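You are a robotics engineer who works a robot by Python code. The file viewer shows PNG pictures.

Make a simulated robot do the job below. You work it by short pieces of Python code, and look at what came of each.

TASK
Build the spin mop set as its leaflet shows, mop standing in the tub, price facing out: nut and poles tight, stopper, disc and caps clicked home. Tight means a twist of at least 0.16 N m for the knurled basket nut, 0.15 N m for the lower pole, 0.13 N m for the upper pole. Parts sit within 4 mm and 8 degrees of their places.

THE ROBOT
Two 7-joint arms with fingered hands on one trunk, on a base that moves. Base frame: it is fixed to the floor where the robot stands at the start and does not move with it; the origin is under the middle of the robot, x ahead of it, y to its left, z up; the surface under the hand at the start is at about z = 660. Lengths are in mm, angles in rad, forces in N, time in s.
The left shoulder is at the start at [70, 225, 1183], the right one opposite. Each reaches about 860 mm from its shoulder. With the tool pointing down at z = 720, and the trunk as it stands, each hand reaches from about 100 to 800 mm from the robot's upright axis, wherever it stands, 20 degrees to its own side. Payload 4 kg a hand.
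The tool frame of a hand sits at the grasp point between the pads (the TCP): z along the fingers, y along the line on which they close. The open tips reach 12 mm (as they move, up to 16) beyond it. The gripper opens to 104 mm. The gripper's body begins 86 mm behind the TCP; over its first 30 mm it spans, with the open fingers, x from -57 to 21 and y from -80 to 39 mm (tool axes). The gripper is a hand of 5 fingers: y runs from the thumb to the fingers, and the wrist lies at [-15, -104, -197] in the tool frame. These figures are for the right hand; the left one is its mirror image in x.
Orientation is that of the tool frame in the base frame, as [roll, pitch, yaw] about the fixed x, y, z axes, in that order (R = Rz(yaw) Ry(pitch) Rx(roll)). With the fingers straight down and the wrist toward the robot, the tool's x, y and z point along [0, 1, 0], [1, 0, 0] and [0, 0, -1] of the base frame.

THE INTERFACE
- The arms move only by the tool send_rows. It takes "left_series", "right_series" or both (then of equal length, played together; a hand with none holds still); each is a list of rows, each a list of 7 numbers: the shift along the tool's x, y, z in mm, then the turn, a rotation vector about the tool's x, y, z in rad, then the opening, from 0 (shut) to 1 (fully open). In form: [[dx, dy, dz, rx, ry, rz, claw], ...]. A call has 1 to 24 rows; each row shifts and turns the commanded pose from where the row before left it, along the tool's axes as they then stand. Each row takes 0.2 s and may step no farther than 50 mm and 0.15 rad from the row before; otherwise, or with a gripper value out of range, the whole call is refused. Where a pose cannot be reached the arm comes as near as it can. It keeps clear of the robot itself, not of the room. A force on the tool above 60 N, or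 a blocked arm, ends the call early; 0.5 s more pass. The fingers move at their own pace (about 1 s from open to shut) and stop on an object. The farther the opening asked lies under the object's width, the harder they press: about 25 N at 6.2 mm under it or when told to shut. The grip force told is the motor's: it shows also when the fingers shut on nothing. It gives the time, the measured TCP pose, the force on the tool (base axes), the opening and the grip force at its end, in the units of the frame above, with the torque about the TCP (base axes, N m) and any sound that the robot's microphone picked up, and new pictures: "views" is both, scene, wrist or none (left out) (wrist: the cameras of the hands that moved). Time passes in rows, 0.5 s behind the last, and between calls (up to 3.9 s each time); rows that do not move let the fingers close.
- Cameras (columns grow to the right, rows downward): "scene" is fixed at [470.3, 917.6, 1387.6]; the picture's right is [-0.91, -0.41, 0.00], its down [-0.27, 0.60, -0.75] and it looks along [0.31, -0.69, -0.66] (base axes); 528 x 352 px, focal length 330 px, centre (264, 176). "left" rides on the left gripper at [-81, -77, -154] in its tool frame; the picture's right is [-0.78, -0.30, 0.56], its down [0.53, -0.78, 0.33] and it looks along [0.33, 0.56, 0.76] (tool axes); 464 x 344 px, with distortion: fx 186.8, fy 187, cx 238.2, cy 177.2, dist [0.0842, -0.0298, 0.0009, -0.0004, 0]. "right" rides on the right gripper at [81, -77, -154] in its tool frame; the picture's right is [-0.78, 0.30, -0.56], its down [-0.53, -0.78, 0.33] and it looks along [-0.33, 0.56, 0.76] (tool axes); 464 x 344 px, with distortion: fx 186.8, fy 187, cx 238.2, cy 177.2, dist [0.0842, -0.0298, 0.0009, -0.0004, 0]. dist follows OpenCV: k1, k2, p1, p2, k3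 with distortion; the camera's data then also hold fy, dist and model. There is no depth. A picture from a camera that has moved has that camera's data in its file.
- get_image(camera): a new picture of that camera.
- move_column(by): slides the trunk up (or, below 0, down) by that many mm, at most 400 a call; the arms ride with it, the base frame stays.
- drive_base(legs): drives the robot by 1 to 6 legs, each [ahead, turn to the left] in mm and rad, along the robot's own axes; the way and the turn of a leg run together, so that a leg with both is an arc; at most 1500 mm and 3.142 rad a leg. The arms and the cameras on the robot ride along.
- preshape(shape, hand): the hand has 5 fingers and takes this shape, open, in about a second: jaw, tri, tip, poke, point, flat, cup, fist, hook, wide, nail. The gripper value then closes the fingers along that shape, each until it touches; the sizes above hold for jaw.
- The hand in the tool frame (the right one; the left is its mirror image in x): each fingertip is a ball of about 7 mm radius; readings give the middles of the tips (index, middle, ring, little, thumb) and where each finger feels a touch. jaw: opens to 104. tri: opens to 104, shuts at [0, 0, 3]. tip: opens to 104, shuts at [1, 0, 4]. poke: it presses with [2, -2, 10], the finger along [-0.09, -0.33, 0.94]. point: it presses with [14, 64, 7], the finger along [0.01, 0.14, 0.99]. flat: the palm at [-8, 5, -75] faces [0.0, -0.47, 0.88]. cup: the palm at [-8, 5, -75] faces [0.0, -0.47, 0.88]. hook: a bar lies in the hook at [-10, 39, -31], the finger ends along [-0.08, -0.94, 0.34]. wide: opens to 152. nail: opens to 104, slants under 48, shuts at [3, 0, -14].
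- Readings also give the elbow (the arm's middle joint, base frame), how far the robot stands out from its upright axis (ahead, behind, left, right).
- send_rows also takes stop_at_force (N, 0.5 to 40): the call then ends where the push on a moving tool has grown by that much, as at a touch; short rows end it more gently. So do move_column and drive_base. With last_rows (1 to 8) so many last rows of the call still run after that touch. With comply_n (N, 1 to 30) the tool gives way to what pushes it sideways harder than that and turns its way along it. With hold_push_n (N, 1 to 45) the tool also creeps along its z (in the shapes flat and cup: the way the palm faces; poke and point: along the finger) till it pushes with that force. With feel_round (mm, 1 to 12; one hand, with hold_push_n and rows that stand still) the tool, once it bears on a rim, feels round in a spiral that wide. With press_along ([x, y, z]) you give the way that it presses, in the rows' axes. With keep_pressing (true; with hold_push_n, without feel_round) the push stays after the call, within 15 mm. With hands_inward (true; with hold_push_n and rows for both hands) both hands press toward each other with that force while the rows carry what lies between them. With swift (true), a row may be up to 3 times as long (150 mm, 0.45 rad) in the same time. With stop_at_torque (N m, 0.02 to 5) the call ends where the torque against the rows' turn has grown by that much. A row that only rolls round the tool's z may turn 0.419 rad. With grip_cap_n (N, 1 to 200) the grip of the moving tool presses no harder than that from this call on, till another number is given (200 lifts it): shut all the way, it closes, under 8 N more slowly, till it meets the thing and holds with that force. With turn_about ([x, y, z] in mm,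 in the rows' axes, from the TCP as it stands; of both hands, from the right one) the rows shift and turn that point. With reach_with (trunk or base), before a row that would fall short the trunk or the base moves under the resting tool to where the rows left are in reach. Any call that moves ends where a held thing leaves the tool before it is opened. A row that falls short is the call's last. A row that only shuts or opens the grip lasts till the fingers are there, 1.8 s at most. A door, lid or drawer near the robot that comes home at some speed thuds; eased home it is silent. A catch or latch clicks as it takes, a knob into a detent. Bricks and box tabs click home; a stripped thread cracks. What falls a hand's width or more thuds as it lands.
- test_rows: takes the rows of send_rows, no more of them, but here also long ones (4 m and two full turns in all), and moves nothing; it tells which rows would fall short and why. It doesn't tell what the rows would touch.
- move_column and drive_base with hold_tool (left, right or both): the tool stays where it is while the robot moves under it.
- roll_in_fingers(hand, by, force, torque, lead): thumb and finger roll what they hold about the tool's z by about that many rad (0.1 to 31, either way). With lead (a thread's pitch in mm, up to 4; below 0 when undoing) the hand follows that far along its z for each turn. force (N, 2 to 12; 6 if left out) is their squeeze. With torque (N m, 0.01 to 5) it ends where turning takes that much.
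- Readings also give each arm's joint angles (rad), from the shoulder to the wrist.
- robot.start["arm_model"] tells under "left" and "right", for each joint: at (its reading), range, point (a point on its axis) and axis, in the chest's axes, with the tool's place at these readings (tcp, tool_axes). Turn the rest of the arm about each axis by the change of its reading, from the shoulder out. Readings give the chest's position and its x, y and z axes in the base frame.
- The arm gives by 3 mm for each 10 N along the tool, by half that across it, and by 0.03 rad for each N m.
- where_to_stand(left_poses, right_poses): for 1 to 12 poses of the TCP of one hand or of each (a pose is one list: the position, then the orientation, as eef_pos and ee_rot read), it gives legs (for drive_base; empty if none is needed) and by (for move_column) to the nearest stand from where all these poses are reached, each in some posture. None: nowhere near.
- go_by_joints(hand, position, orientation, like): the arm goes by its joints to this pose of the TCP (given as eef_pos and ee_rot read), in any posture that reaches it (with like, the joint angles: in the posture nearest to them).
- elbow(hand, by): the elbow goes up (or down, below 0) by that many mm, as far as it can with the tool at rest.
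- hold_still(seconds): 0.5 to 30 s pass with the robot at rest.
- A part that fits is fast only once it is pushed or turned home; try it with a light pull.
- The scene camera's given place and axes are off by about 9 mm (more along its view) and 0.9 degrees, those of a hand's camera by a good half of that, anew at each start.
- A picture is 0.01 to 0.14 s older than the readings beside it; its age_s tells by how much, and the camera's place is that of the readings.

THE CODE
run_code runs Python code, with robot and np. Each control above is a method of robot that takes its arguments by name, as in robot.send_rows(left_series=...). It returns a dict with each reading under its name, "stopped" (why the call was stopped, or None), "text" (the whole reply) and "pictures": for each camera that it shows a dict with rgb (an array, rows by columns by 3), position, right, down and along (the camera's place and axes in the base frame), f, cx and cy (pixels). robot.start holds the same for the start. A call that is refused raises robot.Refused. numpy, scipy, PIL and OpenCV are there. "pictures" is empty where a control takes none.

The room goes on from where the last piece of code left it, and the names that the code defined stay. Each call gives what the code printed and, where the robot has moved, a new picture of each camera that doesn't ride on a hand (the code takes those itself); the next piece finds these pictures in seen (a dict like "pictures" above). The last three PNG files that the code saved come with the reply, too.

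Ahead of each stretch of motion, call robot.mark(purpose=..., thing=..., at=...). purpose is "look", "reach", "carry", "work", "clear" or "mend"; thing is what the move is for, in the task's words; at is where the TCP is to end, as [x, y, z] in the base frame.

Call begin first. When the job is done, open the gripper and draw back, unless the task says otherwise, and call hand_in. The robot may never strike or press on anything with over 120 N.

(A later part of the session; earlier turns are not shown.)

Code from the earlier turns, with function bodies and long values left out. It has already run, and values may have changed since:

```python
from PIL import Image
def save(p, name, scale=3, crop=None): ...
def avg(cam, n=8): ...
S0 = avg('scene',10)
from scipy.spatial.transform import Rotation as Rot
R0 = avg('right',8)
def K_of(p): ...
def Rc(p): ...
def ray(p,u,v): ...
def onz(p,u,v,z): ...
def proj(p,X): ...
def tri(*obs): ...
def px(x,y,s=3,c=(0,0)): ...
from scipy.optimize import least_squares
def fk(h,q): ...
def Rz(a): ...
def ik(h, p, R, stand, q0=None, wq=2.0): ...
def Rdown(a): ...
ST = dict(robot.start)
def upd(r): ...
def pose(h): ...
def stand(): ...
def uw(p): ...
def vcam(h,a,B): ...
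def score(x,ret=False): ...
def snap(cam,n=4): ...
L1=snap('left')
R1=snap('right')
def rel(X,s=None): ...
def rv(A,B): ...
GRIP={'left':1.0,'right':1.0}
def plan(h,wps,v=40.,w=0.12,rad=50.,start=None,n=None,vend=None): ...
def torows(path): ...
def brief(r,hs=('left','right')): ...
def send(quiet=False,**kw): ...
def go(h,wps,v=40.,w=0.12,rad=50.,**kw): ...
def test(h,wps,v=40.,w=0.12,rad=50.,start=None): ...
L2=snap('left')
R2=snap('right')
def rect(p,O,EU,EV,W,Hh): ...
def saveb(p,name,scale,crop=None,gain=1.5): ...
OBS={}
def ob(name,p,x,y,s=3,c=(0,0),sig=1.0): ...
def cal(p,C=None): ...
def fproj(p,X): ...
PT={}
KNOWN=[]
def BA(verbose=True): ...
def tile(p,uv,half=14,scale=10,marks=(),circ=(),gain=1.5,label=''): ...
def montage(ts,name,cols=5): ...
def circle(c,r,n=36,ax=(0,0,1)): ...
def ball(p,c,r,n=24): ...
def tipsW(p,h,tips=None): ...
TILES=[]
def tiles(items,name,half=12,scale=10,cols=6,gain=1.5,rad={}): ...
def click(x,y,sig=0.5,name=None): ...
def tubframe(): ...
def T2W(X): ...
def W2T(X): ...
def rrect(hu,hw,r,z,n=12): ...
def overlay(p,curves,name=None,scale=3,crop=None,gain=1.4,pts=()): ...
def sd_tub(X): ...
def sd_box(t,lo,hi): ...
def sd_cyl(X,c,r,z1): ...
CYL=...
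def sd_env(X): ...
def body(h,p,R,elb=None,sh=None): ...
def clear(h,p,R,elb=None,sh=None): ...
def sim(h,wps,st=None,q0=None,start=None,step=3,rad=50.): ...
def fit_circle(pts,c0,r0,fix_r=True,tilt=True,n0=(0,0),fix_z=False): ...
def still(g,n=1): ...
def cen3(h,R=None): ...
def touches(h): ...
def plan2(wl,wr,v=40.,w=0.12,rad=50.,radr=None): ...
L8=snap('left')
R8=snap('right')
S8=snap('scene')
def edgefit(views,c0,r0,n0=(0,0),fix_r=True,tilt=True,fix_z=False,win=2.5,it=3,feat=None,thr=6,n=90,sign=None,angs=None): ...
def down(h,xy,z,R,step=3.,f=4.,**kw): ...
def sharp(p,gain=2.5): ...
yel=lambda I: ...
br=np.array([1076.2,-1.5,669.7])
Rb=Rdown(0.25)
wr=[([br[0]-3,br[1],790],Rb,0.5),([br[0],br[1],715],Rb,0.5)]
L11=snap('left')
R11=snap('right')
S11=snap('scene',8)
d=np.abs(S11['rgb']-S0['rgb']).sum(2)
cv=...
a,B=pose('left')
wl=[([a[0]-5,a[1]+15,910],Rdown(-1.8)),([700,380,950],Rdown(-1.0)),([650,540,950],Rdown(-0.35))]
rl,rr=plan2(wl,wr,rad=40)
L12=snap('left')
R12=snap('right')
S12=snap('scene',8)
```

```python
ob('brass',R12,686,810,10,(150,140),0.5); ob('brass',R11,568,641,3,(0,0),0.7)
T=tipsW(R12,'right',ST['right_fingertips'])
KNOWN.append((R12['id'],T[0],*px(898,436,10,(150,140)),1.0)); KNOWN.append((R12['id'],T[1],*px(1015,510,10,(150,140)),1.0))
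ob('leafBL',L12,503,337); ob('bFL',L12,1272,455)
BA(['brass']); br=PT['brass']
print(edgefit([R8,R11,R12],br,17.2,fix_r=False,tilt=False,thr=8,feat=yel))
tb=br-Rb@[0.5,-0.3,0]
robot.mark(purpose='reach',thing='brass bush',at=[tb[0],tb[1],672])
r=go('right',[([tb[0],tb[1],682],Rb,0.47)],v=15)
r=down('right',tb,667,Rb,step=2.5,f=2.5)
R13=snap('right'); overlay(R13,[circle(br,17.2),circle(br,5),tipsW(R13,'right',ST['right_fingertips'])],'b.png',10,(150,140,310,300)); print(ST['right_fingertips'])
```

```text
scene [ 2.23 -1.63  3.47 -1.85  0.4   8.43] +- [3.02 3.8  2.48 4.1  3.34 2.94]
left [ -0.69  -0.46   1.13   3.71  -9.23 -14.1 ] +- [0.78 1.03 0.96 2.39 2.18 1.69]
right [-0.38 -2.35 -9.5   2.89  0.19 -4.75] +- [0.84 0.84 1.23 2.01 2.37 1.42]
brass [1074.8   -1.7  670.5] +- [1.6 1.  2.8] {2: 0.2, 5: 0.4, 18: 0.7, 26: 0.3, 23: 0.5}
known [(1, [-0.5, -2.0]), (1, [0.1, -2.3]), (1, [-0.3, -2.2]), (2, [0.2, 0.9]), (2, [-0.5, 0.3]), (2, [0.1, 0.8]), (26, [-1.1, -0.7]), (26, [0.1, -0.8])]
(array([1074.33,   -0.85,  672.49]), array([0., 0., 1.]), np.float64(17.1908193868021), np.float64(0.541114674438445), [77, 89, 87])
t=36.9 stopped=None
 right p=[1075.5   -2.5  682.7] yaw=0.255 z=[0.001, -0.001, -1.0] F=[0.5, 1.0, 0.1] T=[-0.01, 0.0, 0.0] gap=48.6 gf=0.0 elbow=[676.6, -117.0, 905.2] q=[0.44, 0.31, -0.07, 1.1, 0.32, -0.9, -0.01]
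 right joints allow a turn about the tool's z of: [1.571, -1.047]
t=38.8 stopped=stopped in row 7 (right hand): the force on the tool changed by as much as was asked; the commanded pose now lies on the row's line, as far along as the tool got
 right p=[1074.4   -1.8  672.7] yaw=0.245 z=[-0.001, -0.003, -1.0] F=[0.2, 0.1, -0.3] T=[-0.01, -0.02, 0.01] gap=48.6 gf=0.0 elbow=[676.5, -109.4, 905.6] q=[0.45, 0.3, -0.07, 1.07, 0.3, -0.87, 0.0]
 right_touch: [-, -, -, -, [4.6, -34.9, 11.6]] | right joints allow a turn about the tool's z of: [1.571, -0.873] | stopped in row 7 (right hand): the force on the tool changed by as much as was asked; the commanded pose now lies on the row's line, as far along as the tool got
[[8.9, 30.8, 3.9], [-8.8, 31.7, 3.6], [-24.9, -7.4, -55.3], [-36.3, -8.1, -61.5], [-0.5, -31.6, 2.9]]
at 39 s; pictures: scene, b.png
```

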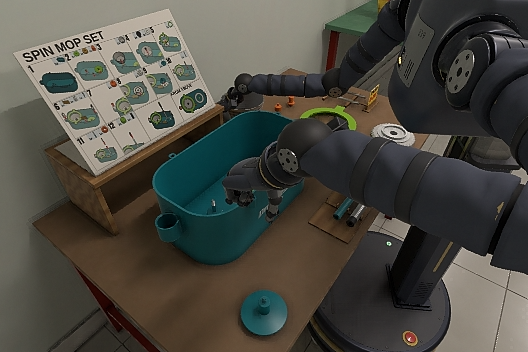

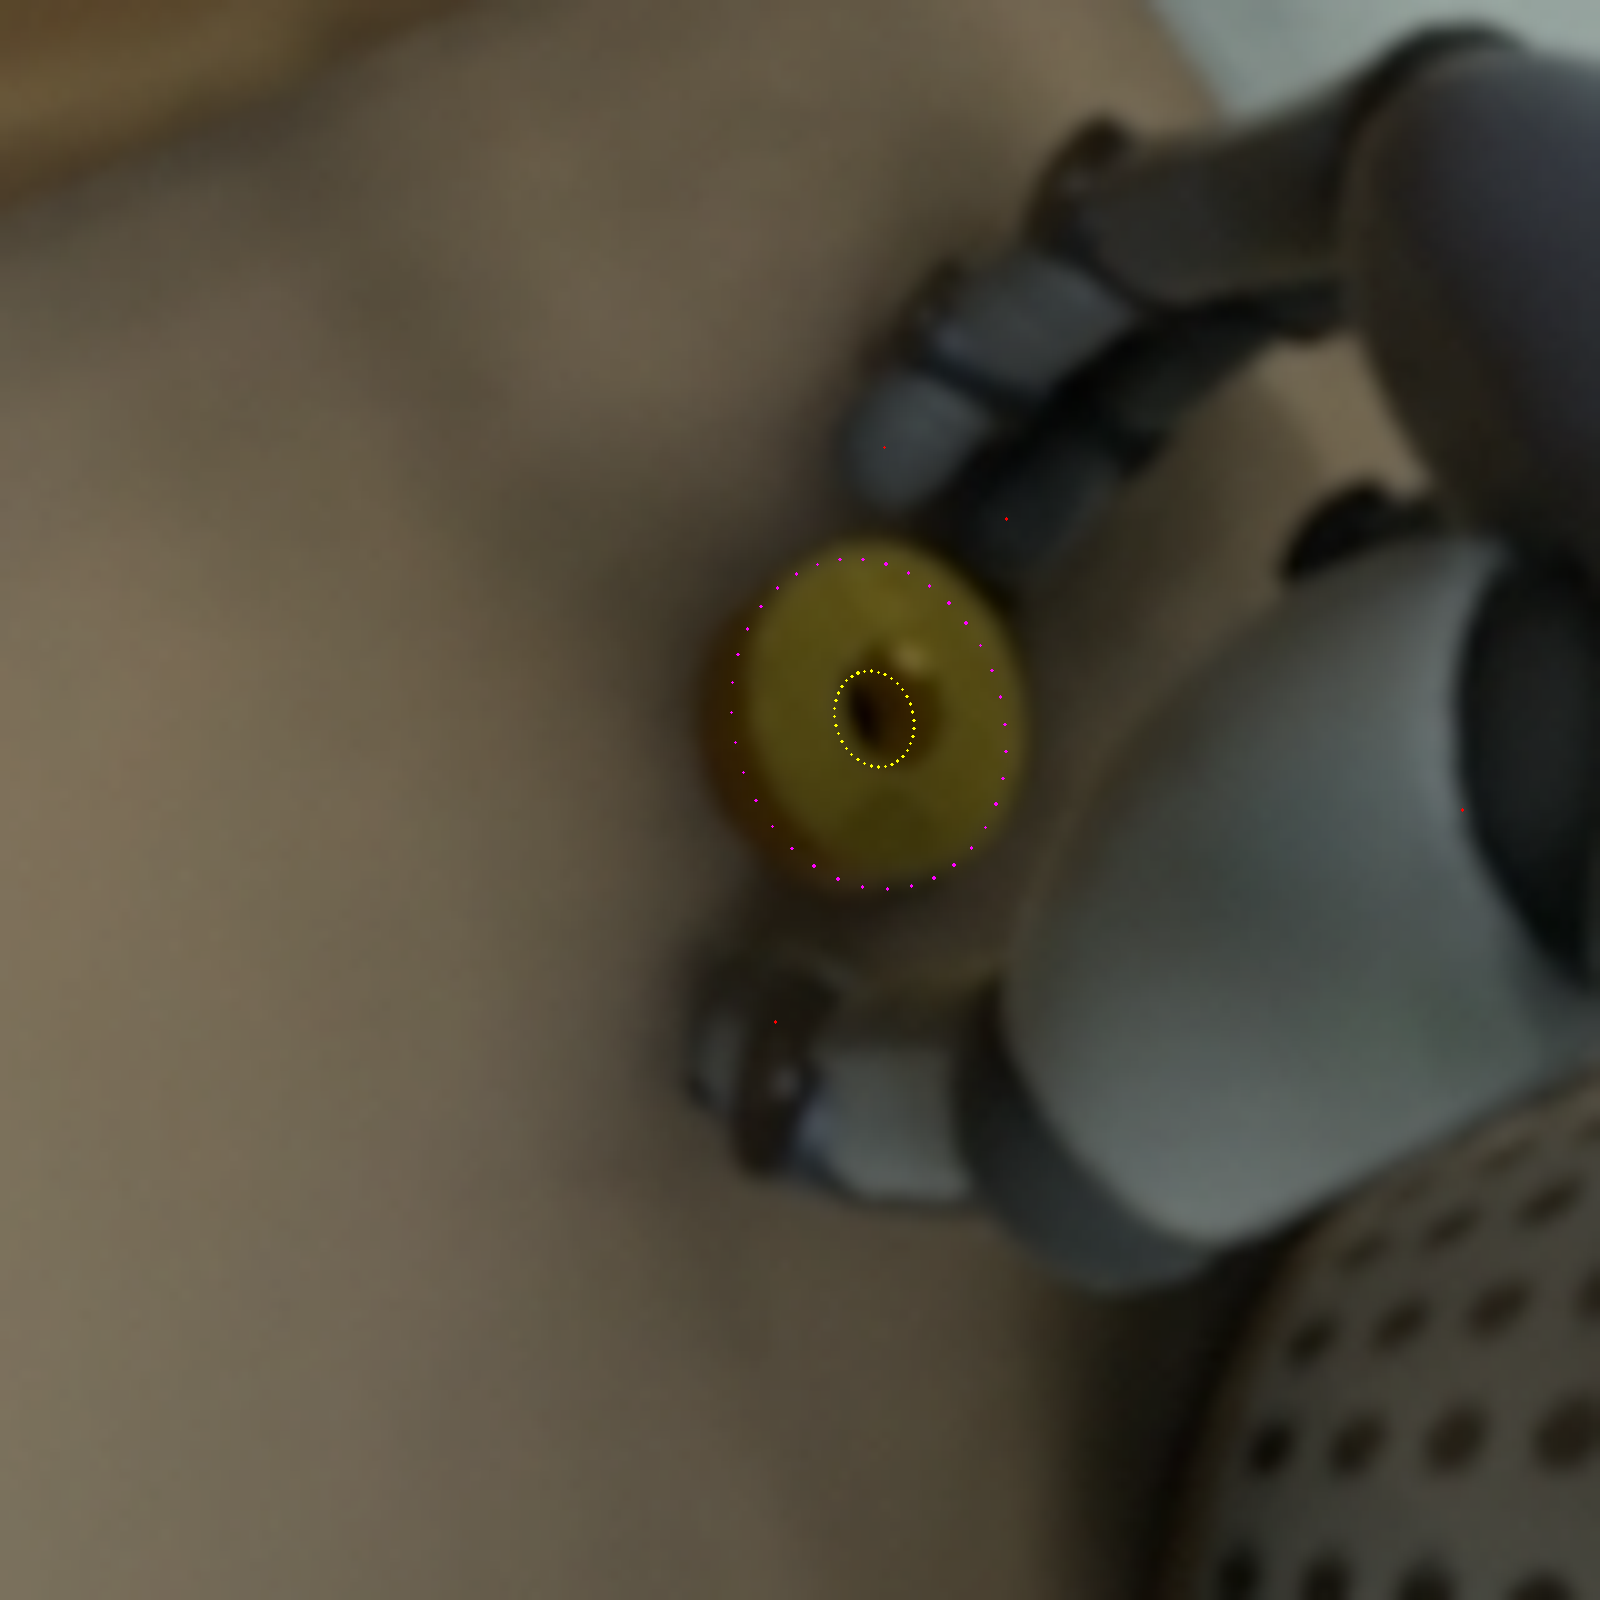

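```python
ob('brass',R13,888,706,10,(150,140),0.7)
r=send(right=[[0,0,-0.3,0,0,0,0.0]],grip_cap_n=10); print(ST['right_fingertips'])
def cen_touch(h,R):
    T=np.array(ST[h+'_fingertips'],float); P=ST[h+'_touch']; P=np.array([p for p in P if p is not None],float)
    s=least_squares(lambda c:np.linalg.norm(P[:,:2]-c,axis=1)-R,[0,0]); return s.x,s.fun
print(cen_touch('right',17.2))
R14=snap('right'); a,B=pose('right')
c,nn,rr_,e,k=edgefit([R14],br,17.2,tilt=False,fix_z=True,thr=8,feat=yel); print(c,B.T@(c-a),e,k)
overlay(R14,[circle(c,17.2),circle(c,5),tipsW(R14,'right',ST['right_fingertips'])],'b.png',10,(170,150,300,280),gain=2.2)
```

```text
t=40.5 stopped=None
 right p=[1074.4   -2.1  672.8] yaw=0.245 z=[-0.001, -0.003, -1.0] F=[0.2, 0.1, 0.8] T=[0.0, 0.04, -0.02] gap=26.0 gf=10.0 elbow=[676.5, -109.4, 905.6] q=[0.44, 0.3, -0.07, 1.07, 0.3, -0.87, 0.0]
 right_touch: [[7.7, 15.4, 4.5], [-5.5, 14.3, 4.6], -, -, [1.2, -18.0, 4.1]] | right joints allow a turn about the tool's z of: [1.571, -0.873]
[[9.0, 19.0, 3.4], [-8.0, 19.6, 3.9], [-25.9, -6.8, -59.7], [-35.7, -7.9, -65.9], [0.1, -22.8, 2.1]]
(array([ 2.45, -0.92]), array([-0.06, -0.03, -0.08]))
[1075.43   -3.13  670.5 ] [-1.24  0.76  2.3 ] 1.0468843030222592 [70]
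at 41 s; pictures: scene, b.png
```

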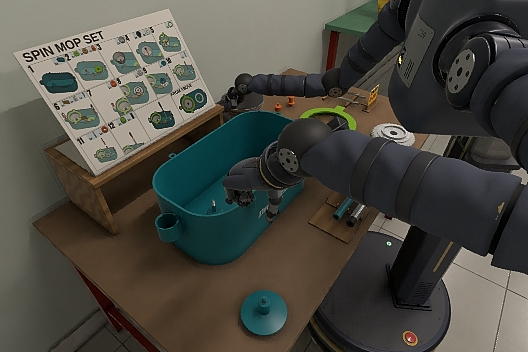

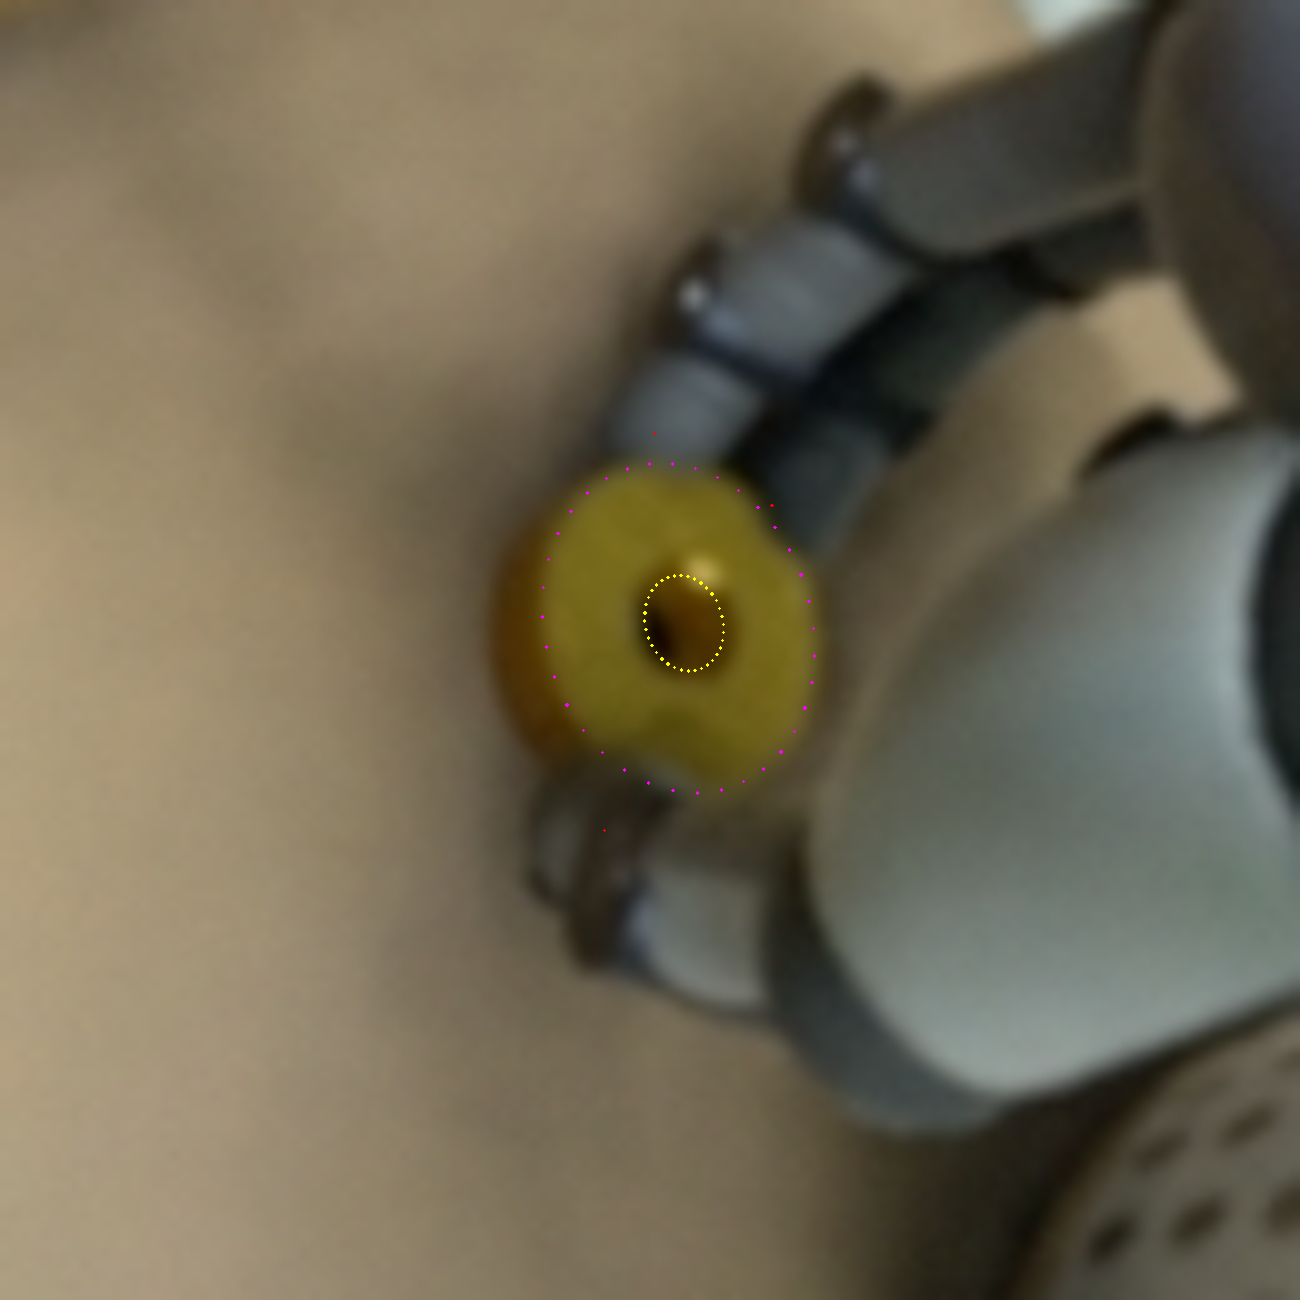

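```python
TC,TA=tubframe()
TF={n:W2T(PT[n]) for n in ('shaft','pin','drain','sockF','sockB','sock1','sock2')}
for n,v in TF.items(): print(n,v)
def tubP(n): return T2W(TF[n])
TOBS=[]
def tubtiles(items,name,half=12,scale=10,cols=6,gain=1.8,rad={}):
    for n,p in items: PT['_'+n]=tubP(n)
    tiles([('_'+n,p) for n,p in items],name,half,scale,cols,gain,{'_'+k:v for k,v in rad.items()})
def tclick(x,y,sig=0.5):
    W,cols=TILES[0][4],TILES[0][5]; k=int(y//W)*cols+int(x//W); n,p,o,s,_,_=TILES[k]
    TOBS.append((n[1:],p,o[0]+(x%W)/s-0.5,o[1]+(y%W)/s-0.5,sig))
def tubfit(prior=(20,20,0.1)):
    global TC,TA
    x0=np.array([TC[0],TC[1],TA])
    def f(x):
        return np.concatenate([(fproj(cal(p),np.array([x[0],x[1],0])+Rz(x[2])@TF[n])[0]-[u,v])/s for n,p,u,v,s in TOBS]+[(x-x0)/prior])
    s=least_squares(f,x0,x_scale=[1,1,.01]); TC=np.array([s.x[0],s.x[1],0]); TA=s.x[2]
    print('tub',TC,round(TA,4),'moved',(s.x-x0)*[1,1,1000],'res',s.fun[:-3].round(1))
print(edgefit([L11],tubP('drain')+[3,0,0],16.1,tilt=False,fix_z=True,thr=5,win=3), tubP('drain'))
print(edgefit([L11,L12],[*tubP('pin')[:2],684]+np.array([3,0,0]),70.2,tilt=False,thr=25,feat=lambda I:I[...,1]+I[...,0],win=3), tubP('pin'))
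tubtiles([('shaft',L12),('sockF',L12),('sockB',L12),('shaft',S12),('sockB',S12),('sockF',S11),('shaft',S11),('sockB',S11),('sock1',S8)],'a.png',12,14,4)
```

```text
shaft [  0.   110.19 760.94]
pin [  -0.   -110.19  688.87]
drain [-62.15  -0.5  677.28]
sockF [-134.49  109.45  849.85]
sockB [133.4  110.44 849.56]
sock1 [ -33.91 -240.4   844.71]
sock2 [  35.16 -240.68  845.7 ]
(array([764.3 , 310.53, 677.28]), array([0., 0., 1.]), 16.1, np.float64(0.49875261301147567), [88]) [761.44 312.75 677.28]
(array([803.74, 189.87, 684.55]), array([0., 0., 1.]), 70.2, np.float64(0.5190679959909749), [83, 45]) [800.31 192.82 688.87]
at 41 s; pictures: a.png
```

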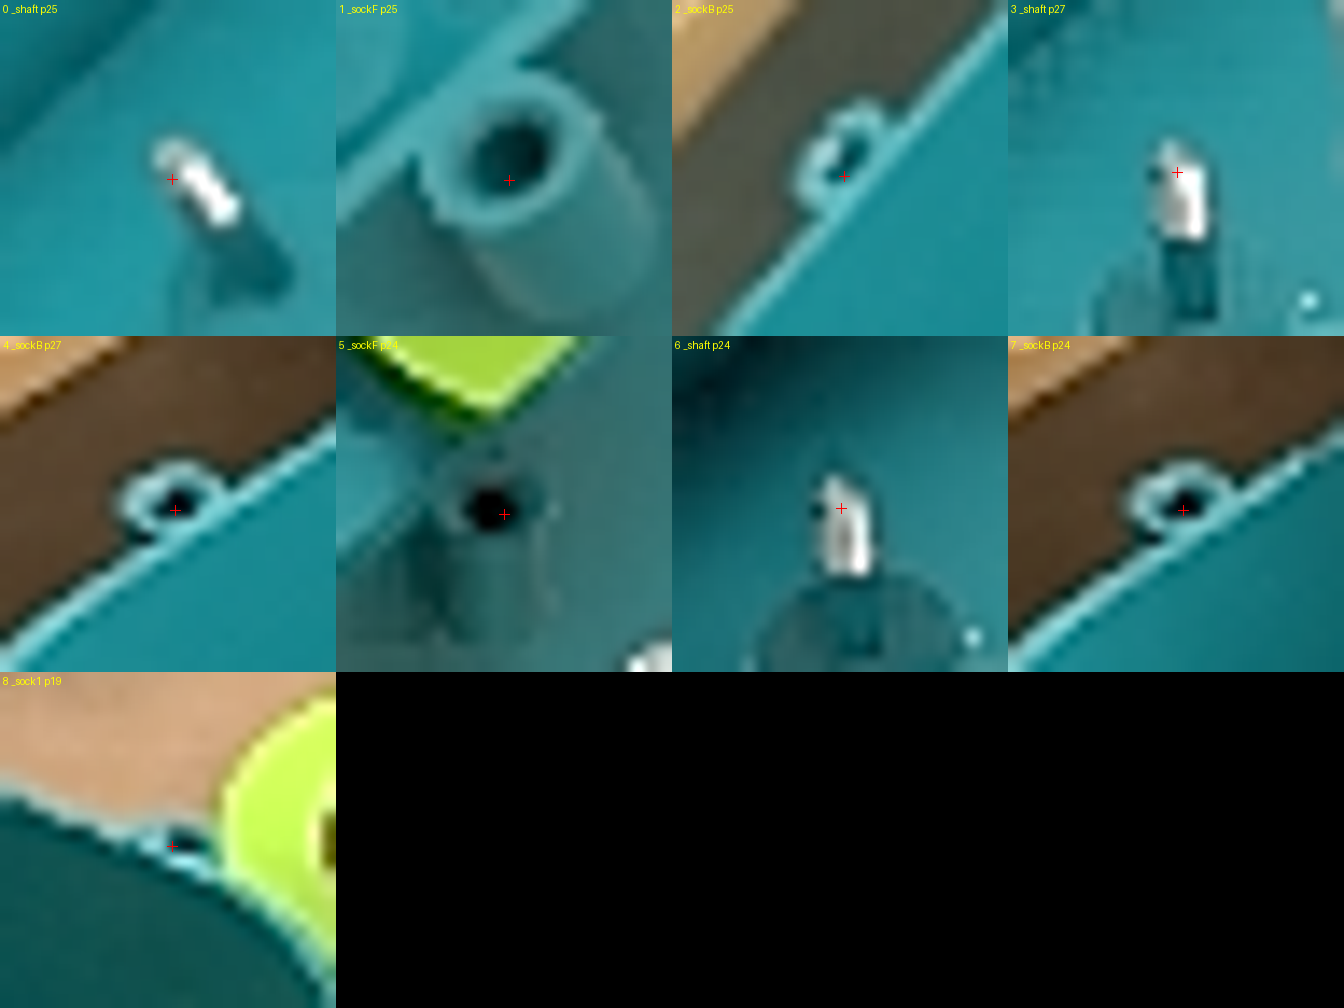

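```python
TOBS.clear()
for xy in [(174,156),(507,150),(845,157),(1172,163),(174,501),(492,508)]: tclick(*xy)
TOBS.append(('drain',L11,*fproj(cal(L11),[764.3,310.5,677.3])[0],0.5))
TOBS.append(('pin',L11,*fproj(cal(L11),[803.7,189.9,688.9])[0],0.7))
tubfit(); sh=tubP('shaft'); print(sh)
print(edgefit([L2,R2,R1,L1],[*PT['shaft'][:2],718],20,fix_r=False,tilt=False,thr=3,win=3))
Rs=Rdown(1.2); off=np.array([0.5,-0.9,0]); ts_=sh-Rs@off
a,B=pose('right')
wr=[([a[0]-3,a[1],780],None),([a[0]-70,a[1]+10,890],Rdown(0.4)),([890,230,910],Rdown(0.95)),([*ts_[:2],900],Rs),([*ts_[:2],800],Rs)]
sim('right',wr+[([*ts_[:2],728],Rs)],step=2,rad=40)
```

```text
tub [825.24 298.31   0.  ] -0.203 moved [ 2.81 -2.45 -0.9 ] res [-0.5  0.7 -0.4  0.3  0.   0.4 -0.1 -0.5 -0.4 -0.2  0.4 -1.2 -0.3 -0.3  0.8 -0.2]
[847.46 406.23 760.94]
(array([844.77, 408.75, 716.1 ]), array([0., 0., 1.]), np.float64(19.921237641319884), np.float64(0.7733629666703001), [71, 76, 60, 65])
[1074.   -2.  673.] e=0 [ 0.45  0.31 -0.07  1.07  0.31 -0.87 -0.  ] elb [ 676. -110.  905.] [(3, 'palm', 'basket'), (19, 'cam', 'stand')]
[1073.   -2.  726.] e=0 [ 0.44  0.34 -0.06  1.25  0.31 -1.04  0.04] elb [ 675. -120.  907.] [(27, 'cam', 'stand'), (28, 'palm', 'basket')]
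[1057.    0.  803.] e=0 [ 0.44  0.38 -0.04  1.49  0.35 -1.28  0.06] elb [ 678. -135.  911.] [(55, 'palm', 'stand'), (75, 'cam', 'leaf')]
[1015.    8.  871.] e=0 [ 0.42  0.43 -0.02  1.75  0.44 -1.5   0.05] elb [ 676. -151.  915.] [(73, 'palm', 'leaf'), (82, 'palm', 'stand')]
[974.  68. 895.] e=0 [ 0.44  0.39 -0.11  1.88  0.48 -1.6   0.04] elb [ 679. -135.  912.] [(32, 'palm', 'leaf'), (71, 'palm', 'stand')]
[937. 138. 902.] e=0 [ 0.48  0.3  -0.24  1.92  0.49 -1.64  0.02] elb [ 683. -103.  909.] [(47, 'palm', 'leaf'), (75, 'palm', 'stand')]
[901. 209. 908.] e=0 [ 0.53  0.2  -0.37  1.91  0.48 -1.66 -0.  ] elb [689. -65. 911.] [(90, 'palm', 'tub'), (93, 'palm', 'leaf')]
[877. 285. 907.] e=0 [ 0.6   0.08 -0.49  1.8   0.45 -1.62 -0.02] elb [694. -17. 919.] [(75, 'elbow', 'tub'), (99, 'elbow', 'bottle')]
[859. 363. 902.] e=0 [ 0.68 -0.06 -0.59  1.61  0.43 -1.54 -0.05] elb [696.  34. 936.] [(53, 'elbow', 'tub'), (116, 'elbow', 'bottle')]
[848. 407. 851.] e=0 [ 0.66 -0.13 -0.65  1.42  0.41 -1.37 -0.11] elb [682.  53. 934.] [(47, 'elbow', 'tub'), (116, 'palm', 'holder')]
[848. 407. 772.] e=0 [ 0.58 -0.12 -0.68  1.28  0.39 -1.17 -0.17] elb [664.  43. 917.] [(36, 'fore', 'tub'), (77, 'palm', 'holder')]
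[848. 407. 728.] e=0 [ 0.56 -0.12 -0.69  1.17  0.39 -1.04 -0.21] elb [656.  43. 912.] [(22, 'fore', 'tub'), (74, 'palm', 'holder')]
at 41 s; pictures: none, as the robot has not moved
```

```python
wr=[([a[0]-3,a[1],775],None),([a[0]-100,a[1]+15,885],Rdown(0.4)),([875,230,905],Rdown(0.95)),([*ts_[:2],890],Rs),([*ts_[:2],798],Rs)]
robot.mark(purpose='carry',thing='brass bush',at=[*ts_[:2],728])
r=go('right',wr,rad=40)
def actual_clear(h):
    a,B=pose(h); s=stand(); _,_,pts=fk(h,ST[h+'_joint angles']); pts=pts@Rz(s[2]).T+[s[0],s[1],s[3]]
    return clear(h,a,B,np.array(ST[h+'_elbow']),pts[1])
print(actual_clear('right'))
R15=snap('right'); L15=snap('left'); S15=snap('scene'); a,B=pose('right')
bc_=a+B@[0.5,-0.9,-0.2]
cv=[circle(bc_,17.2),circle(bc_,5.5),circle(sh,4),circle([*sh[:2],716],20),circle(bc_-[0,0,12],17.2)]
overlay(R15,cv,'a.png',9,(150,140,310,300),gain=2); overlay(L15,cv,'b.png',14,(225,80,325,180),gain=1.5)
```

```text
t=45.0 stopped=None
 right p=[846.8 405.6 798.4] yaw=1.203 z=[0.001, 0.005, -1.0] F=[0.0, 0.2, -0.7] T=[0.01, 0.0, 0.01] gap=24.2 gf=10.3 elbow=[712.6, 16.5, 945.0] q=[0.74, 0.02, -0.92, 1.34, 0.57, -1.14, 0.04]
 right_touch: [[7.9, 14.7, 3.1], [-6.5, 14.5, 4.5], -, -, [1.7, -17.2, 3.2]] | right joints allow a turn about the tool's z of: [0.873, -1.222]
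[(62, 'fore', 'tub'), (87, 'palm', 'holder')]
at 45 s; pictures: scene, a.png, b.png
```

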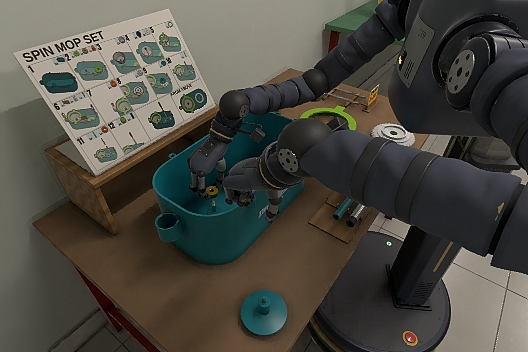

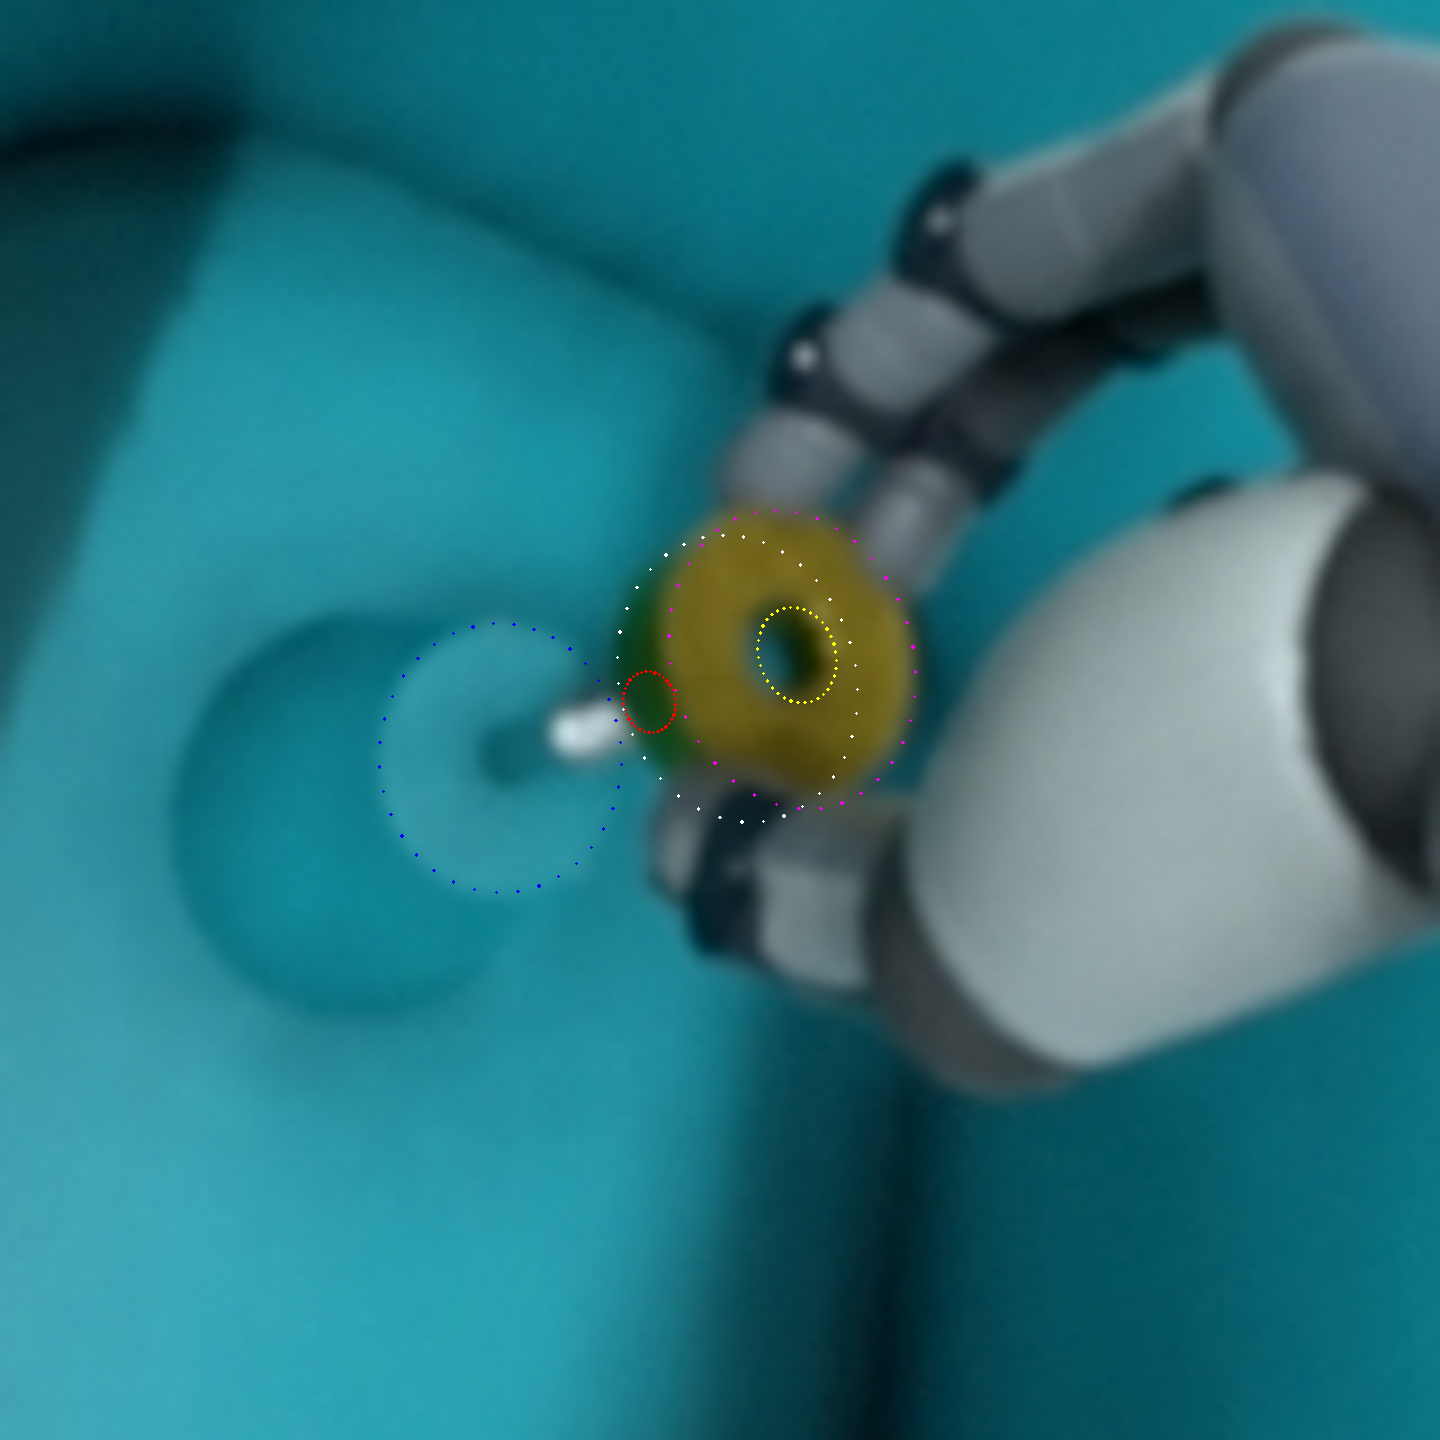

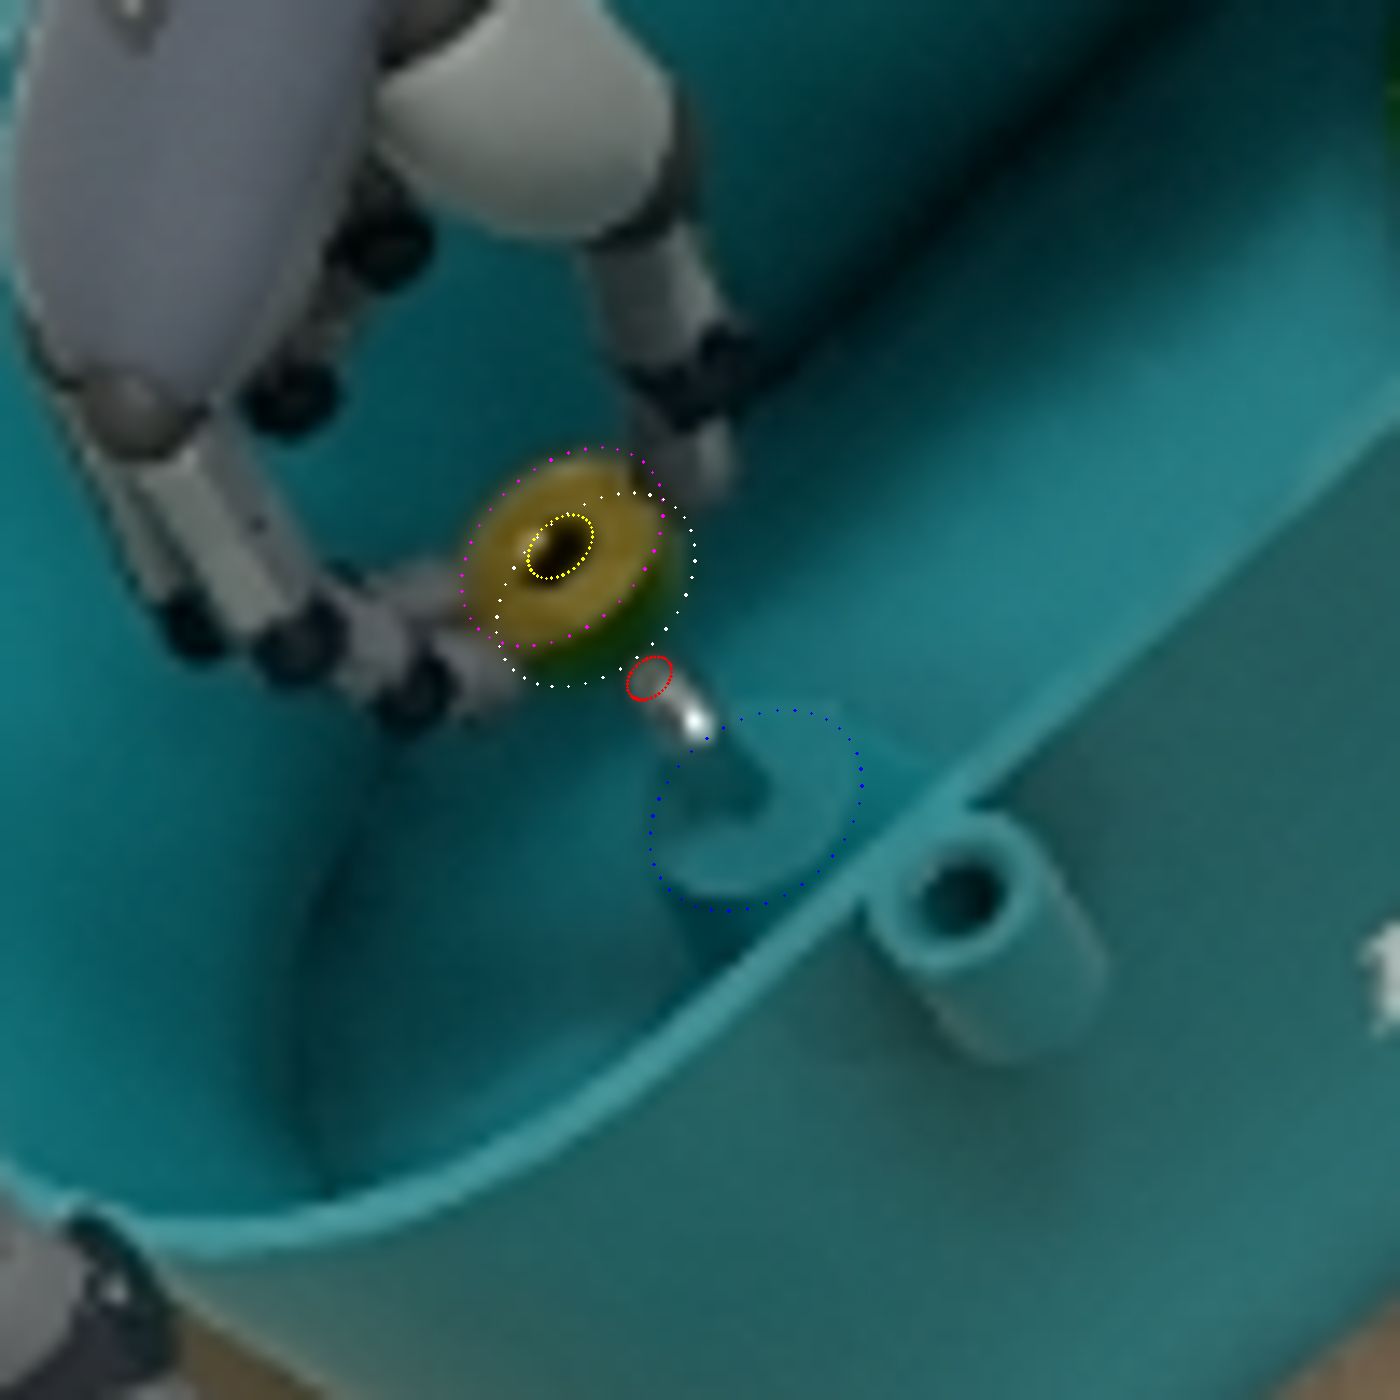

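```python
c1=edgefit([R15,L15,S15],bc_,17.2,tilt=False,thr=10,feat=lambda I:I[...,0]-I[...,2]*0.3); c2=edgefit([R15,L15],[*sh[:2],716],20,tilt=False,thr=3)
print(c1,bc_); print(c2,sh)
d=(c2[0]-c1[0])[:2]; print(d)
d=np.clip(d,-2.5,2.5)
r=go('right',[([a[0]+d[0],a[1]+d[1],778],Rs)],v=12)
r=down('right',a[:2]+d,723,Rs,step=4.5,f=2.5)
R16=snap('right'); L16=snap('left'); saveb(R16,'a.png',7,(150,140,310,300),2); saveb(L16,'b.png',10,(225,80,325,180))
```

```text
(array([845.43, 405.73, 798.44]), array([0., 0., 1.]), 17.2, np.float64(0.9406866369107476), [64, 62, 80]) [846.01 404.94 798.6 ]
(array([845.81, 405.07, 720.56]), array([0., 0., 1.]), 20, np.float64(0.7719240785172515), [73, 56]) [847.46 406.23 760.94]
[ 0.39 -0.66]
t=46.2 stopped=None
 right p=[847.3 405.1 778.1] yaw=1.203 z=[0.001, 0.005, -1.0] F=[0.1, 0.4, 0.0] T=[0.01, 0.0, 0.02] gap=24.2 gf=10.3 elbow=[707.2, 15.8, 939.8] q=[0.71, 0.02, -0.93, 1.31, 0.56, -1.09, 0.02]
 right_touch: [[8.0, 15.3, 3.4], [-5.9, 14.5, 3.6], -, -, [0.9, -17.7, 2.8]] | right joints allow a turn about the tool's z of: [0.873, -1.222]
t=49.3 stopped=stopped in row 13 (right hand): the force on the tool changed by as much as was asked; the commanded pose now lies on the row's line, as far along as the tool got
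 right p=[846.7 403.8 731.9] yaw=1.196 z=[-0.003, -0.006, -1.0] F=[0.3, 2.1, 0.1] T=[0.05, 0.0, -0.01] gap=23.9 gf=9.8 elbow=[699.5, 23.1, 931.8] q=[0.68, -0.0, -0.95, 1.19, 0.54, -0.98, -0.01]
 right_touch: [[8.4, 15.2, 5.5], [-6.1, 14.4, 4.5], -, -, [1.3, -15.9, 3.4]] | right joints allow a turn about the tool's z of: [0.698, -1.047] | stopped in row 13 (right hand): the force on the tool changed by as much as was asked; the commanded pose now lies on the row's line, as far along as the tool got
at 49 s; pictures: scene, a.png, b.png
```

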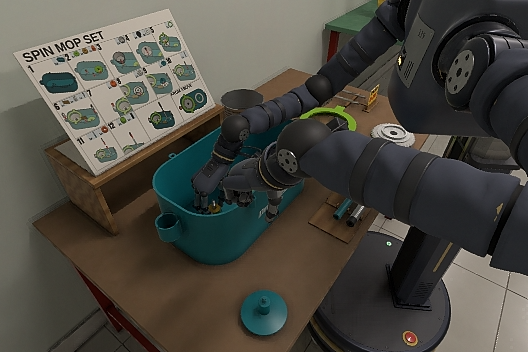

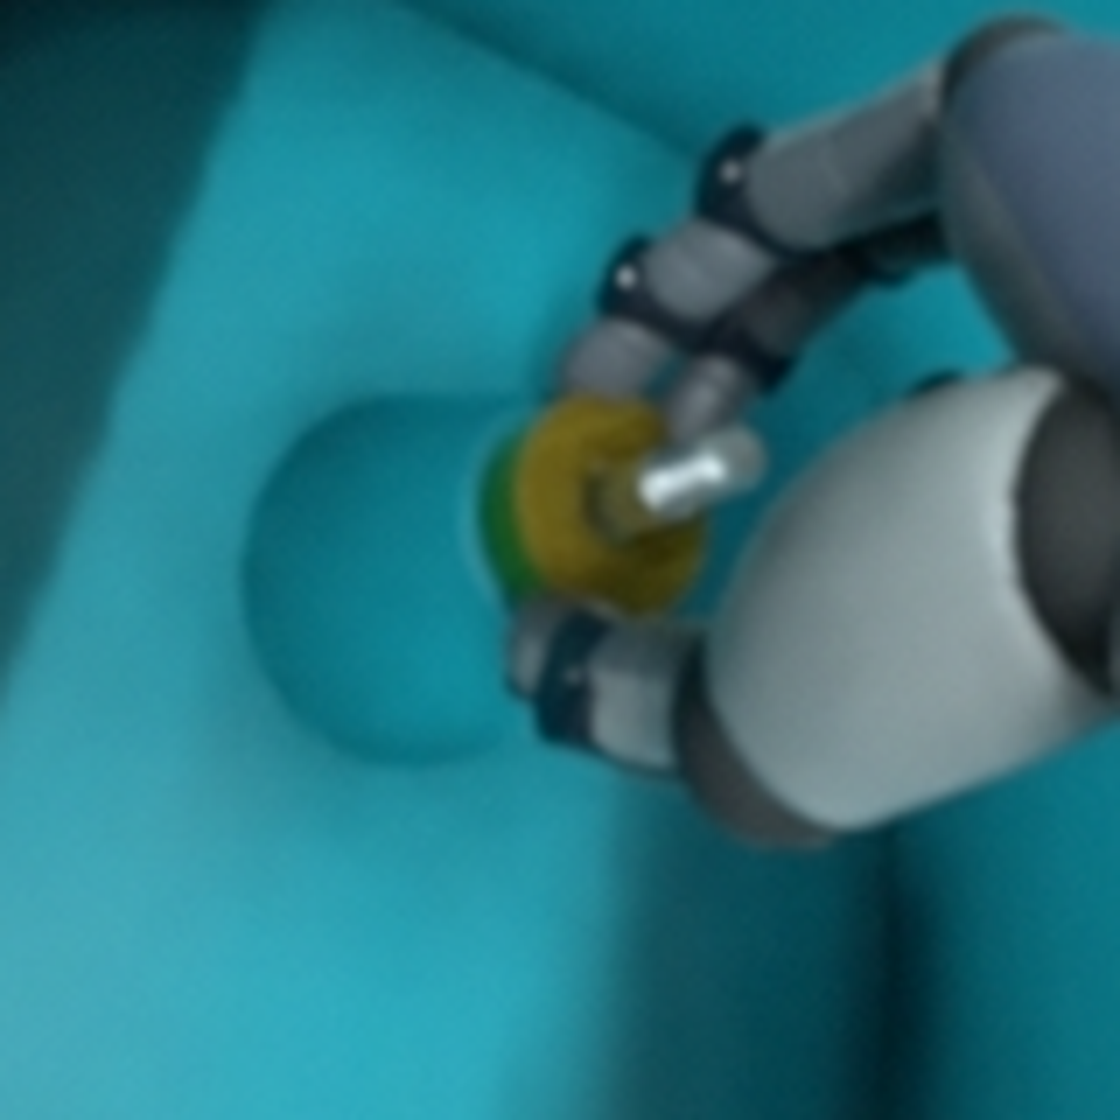

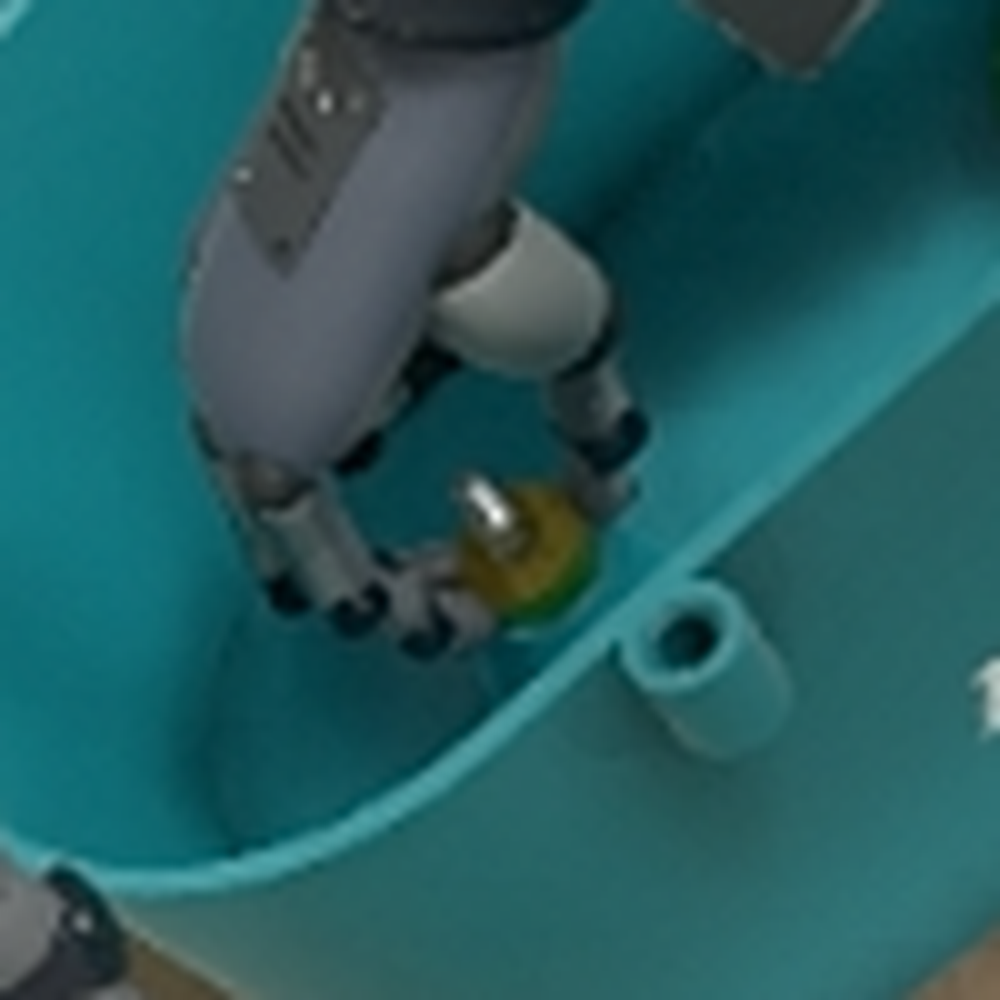

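```python
ob('stopper',L8,408,413); ob('stopper',L11,421,411); OBS['stopper'].pop(99,None)
BA(['stopper','ocap']); sp=PT['stopper']
tiles([('stopper',S0),('stopper',R1),('stopper',L8),('stopper',L11),('ocap',S0),('ocap',R1),('ocap',R2),('ocap',R0)],'a.png',16,12,4,1.5)
def Rlean(a,ly=0.,lx=0.): return Rdown(a)@Rot.from_euler('xy',[lx,ly]).as_matrix()
dr=tubP('drain')
for a_,l in ((1.7,0.17),(1.6,0.22),(1.8,0.12),(2.05,0)):
    R_=Rlean(a_,l); q,e,pts=ik('right',[dr[0],dr[1],700],R_,stand(),ST['right_joint angles']); print(a_,l,R_[:,2],q,e,pts[3],clear('right',np.array([dr[0],dr[1],700]),R_,pts[3],pts[1]))
```

```text
scene [ 2.47 -1.85  3.55 -1.7   0.65  8.27] +- [2.95 3.55 2.48 3.77 3.22 2.96]
left [ -0.7   -0.5    0.99   3.74  -8.97 -13.99] +- [0.76 1.02 0.93 2.35 2.08 1.68]
right [-0.65 -2.02 -9.83  1.81 -0.65 -4.83] +- [0.83 0.82 1.23 1.94 2.31 1.39]
ocap [ 939.2 -269.3  680.7] +- [5.3 6.3 6.8] {0: 1.7, 2: 0.6, 5: 0.4}
stopper [ 900.2 -325.7  705.2] +- [3.5 8.1 4.7] {0: 0.4, 5: 0.0, 17: 0.4, 22: 0.5}
known [(1, [-0.5, -2.0]), (1, [0.2, -2.3]), (1, [-0.2, -2.2]), (2, [0.3, 0.9]), (2, [-0.4, 0.2]), (2, [0.1, 0.8]), (26, [-1.1, -0.8]), (26, [0.2, -0.9])]
1.7 0.17 [-0.17 -0.02 -0.99] [ 0.54  0.22 -0.92  1.38  1.06 -1.12 -0.63] 0.02192966651856997 [684.81 -63.56 907.6 ] [(7, 'fore', 'tub'), (66, 'palm', 'table')]
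1.6 0.22 [-0.22 -0.01 -0.98] [ 0.52  0.23 -0.9   1.39  1.04 -1.11 -0.53] 0.019998810615386272 [680.53 -66.96 904.7 ] [(4, 'fore', 'tub'), (65, 'palm', 'table')]
1.8 0.12 [-0.12 -0.03 -0.99] [ 0.56  0.22 -0.94  1.38  1.07 -1.14 -0.73] 0.024023987367929118 [688.38 -60.91 910.12] [(9, 'fore', 'tub'), (68, 'palm', 'table')]
2.05 0 [ 0.  0. -1.] [ 0.58  0.21 -0.97  1.37  1.11 -1.18 -0.99] 0.029917496377901868 [694.56 -56.47 914.7 ] [(13, 'fore', 'tub'), (70, 'palm', 'table')]
at 49 s; pictures: a.png
```

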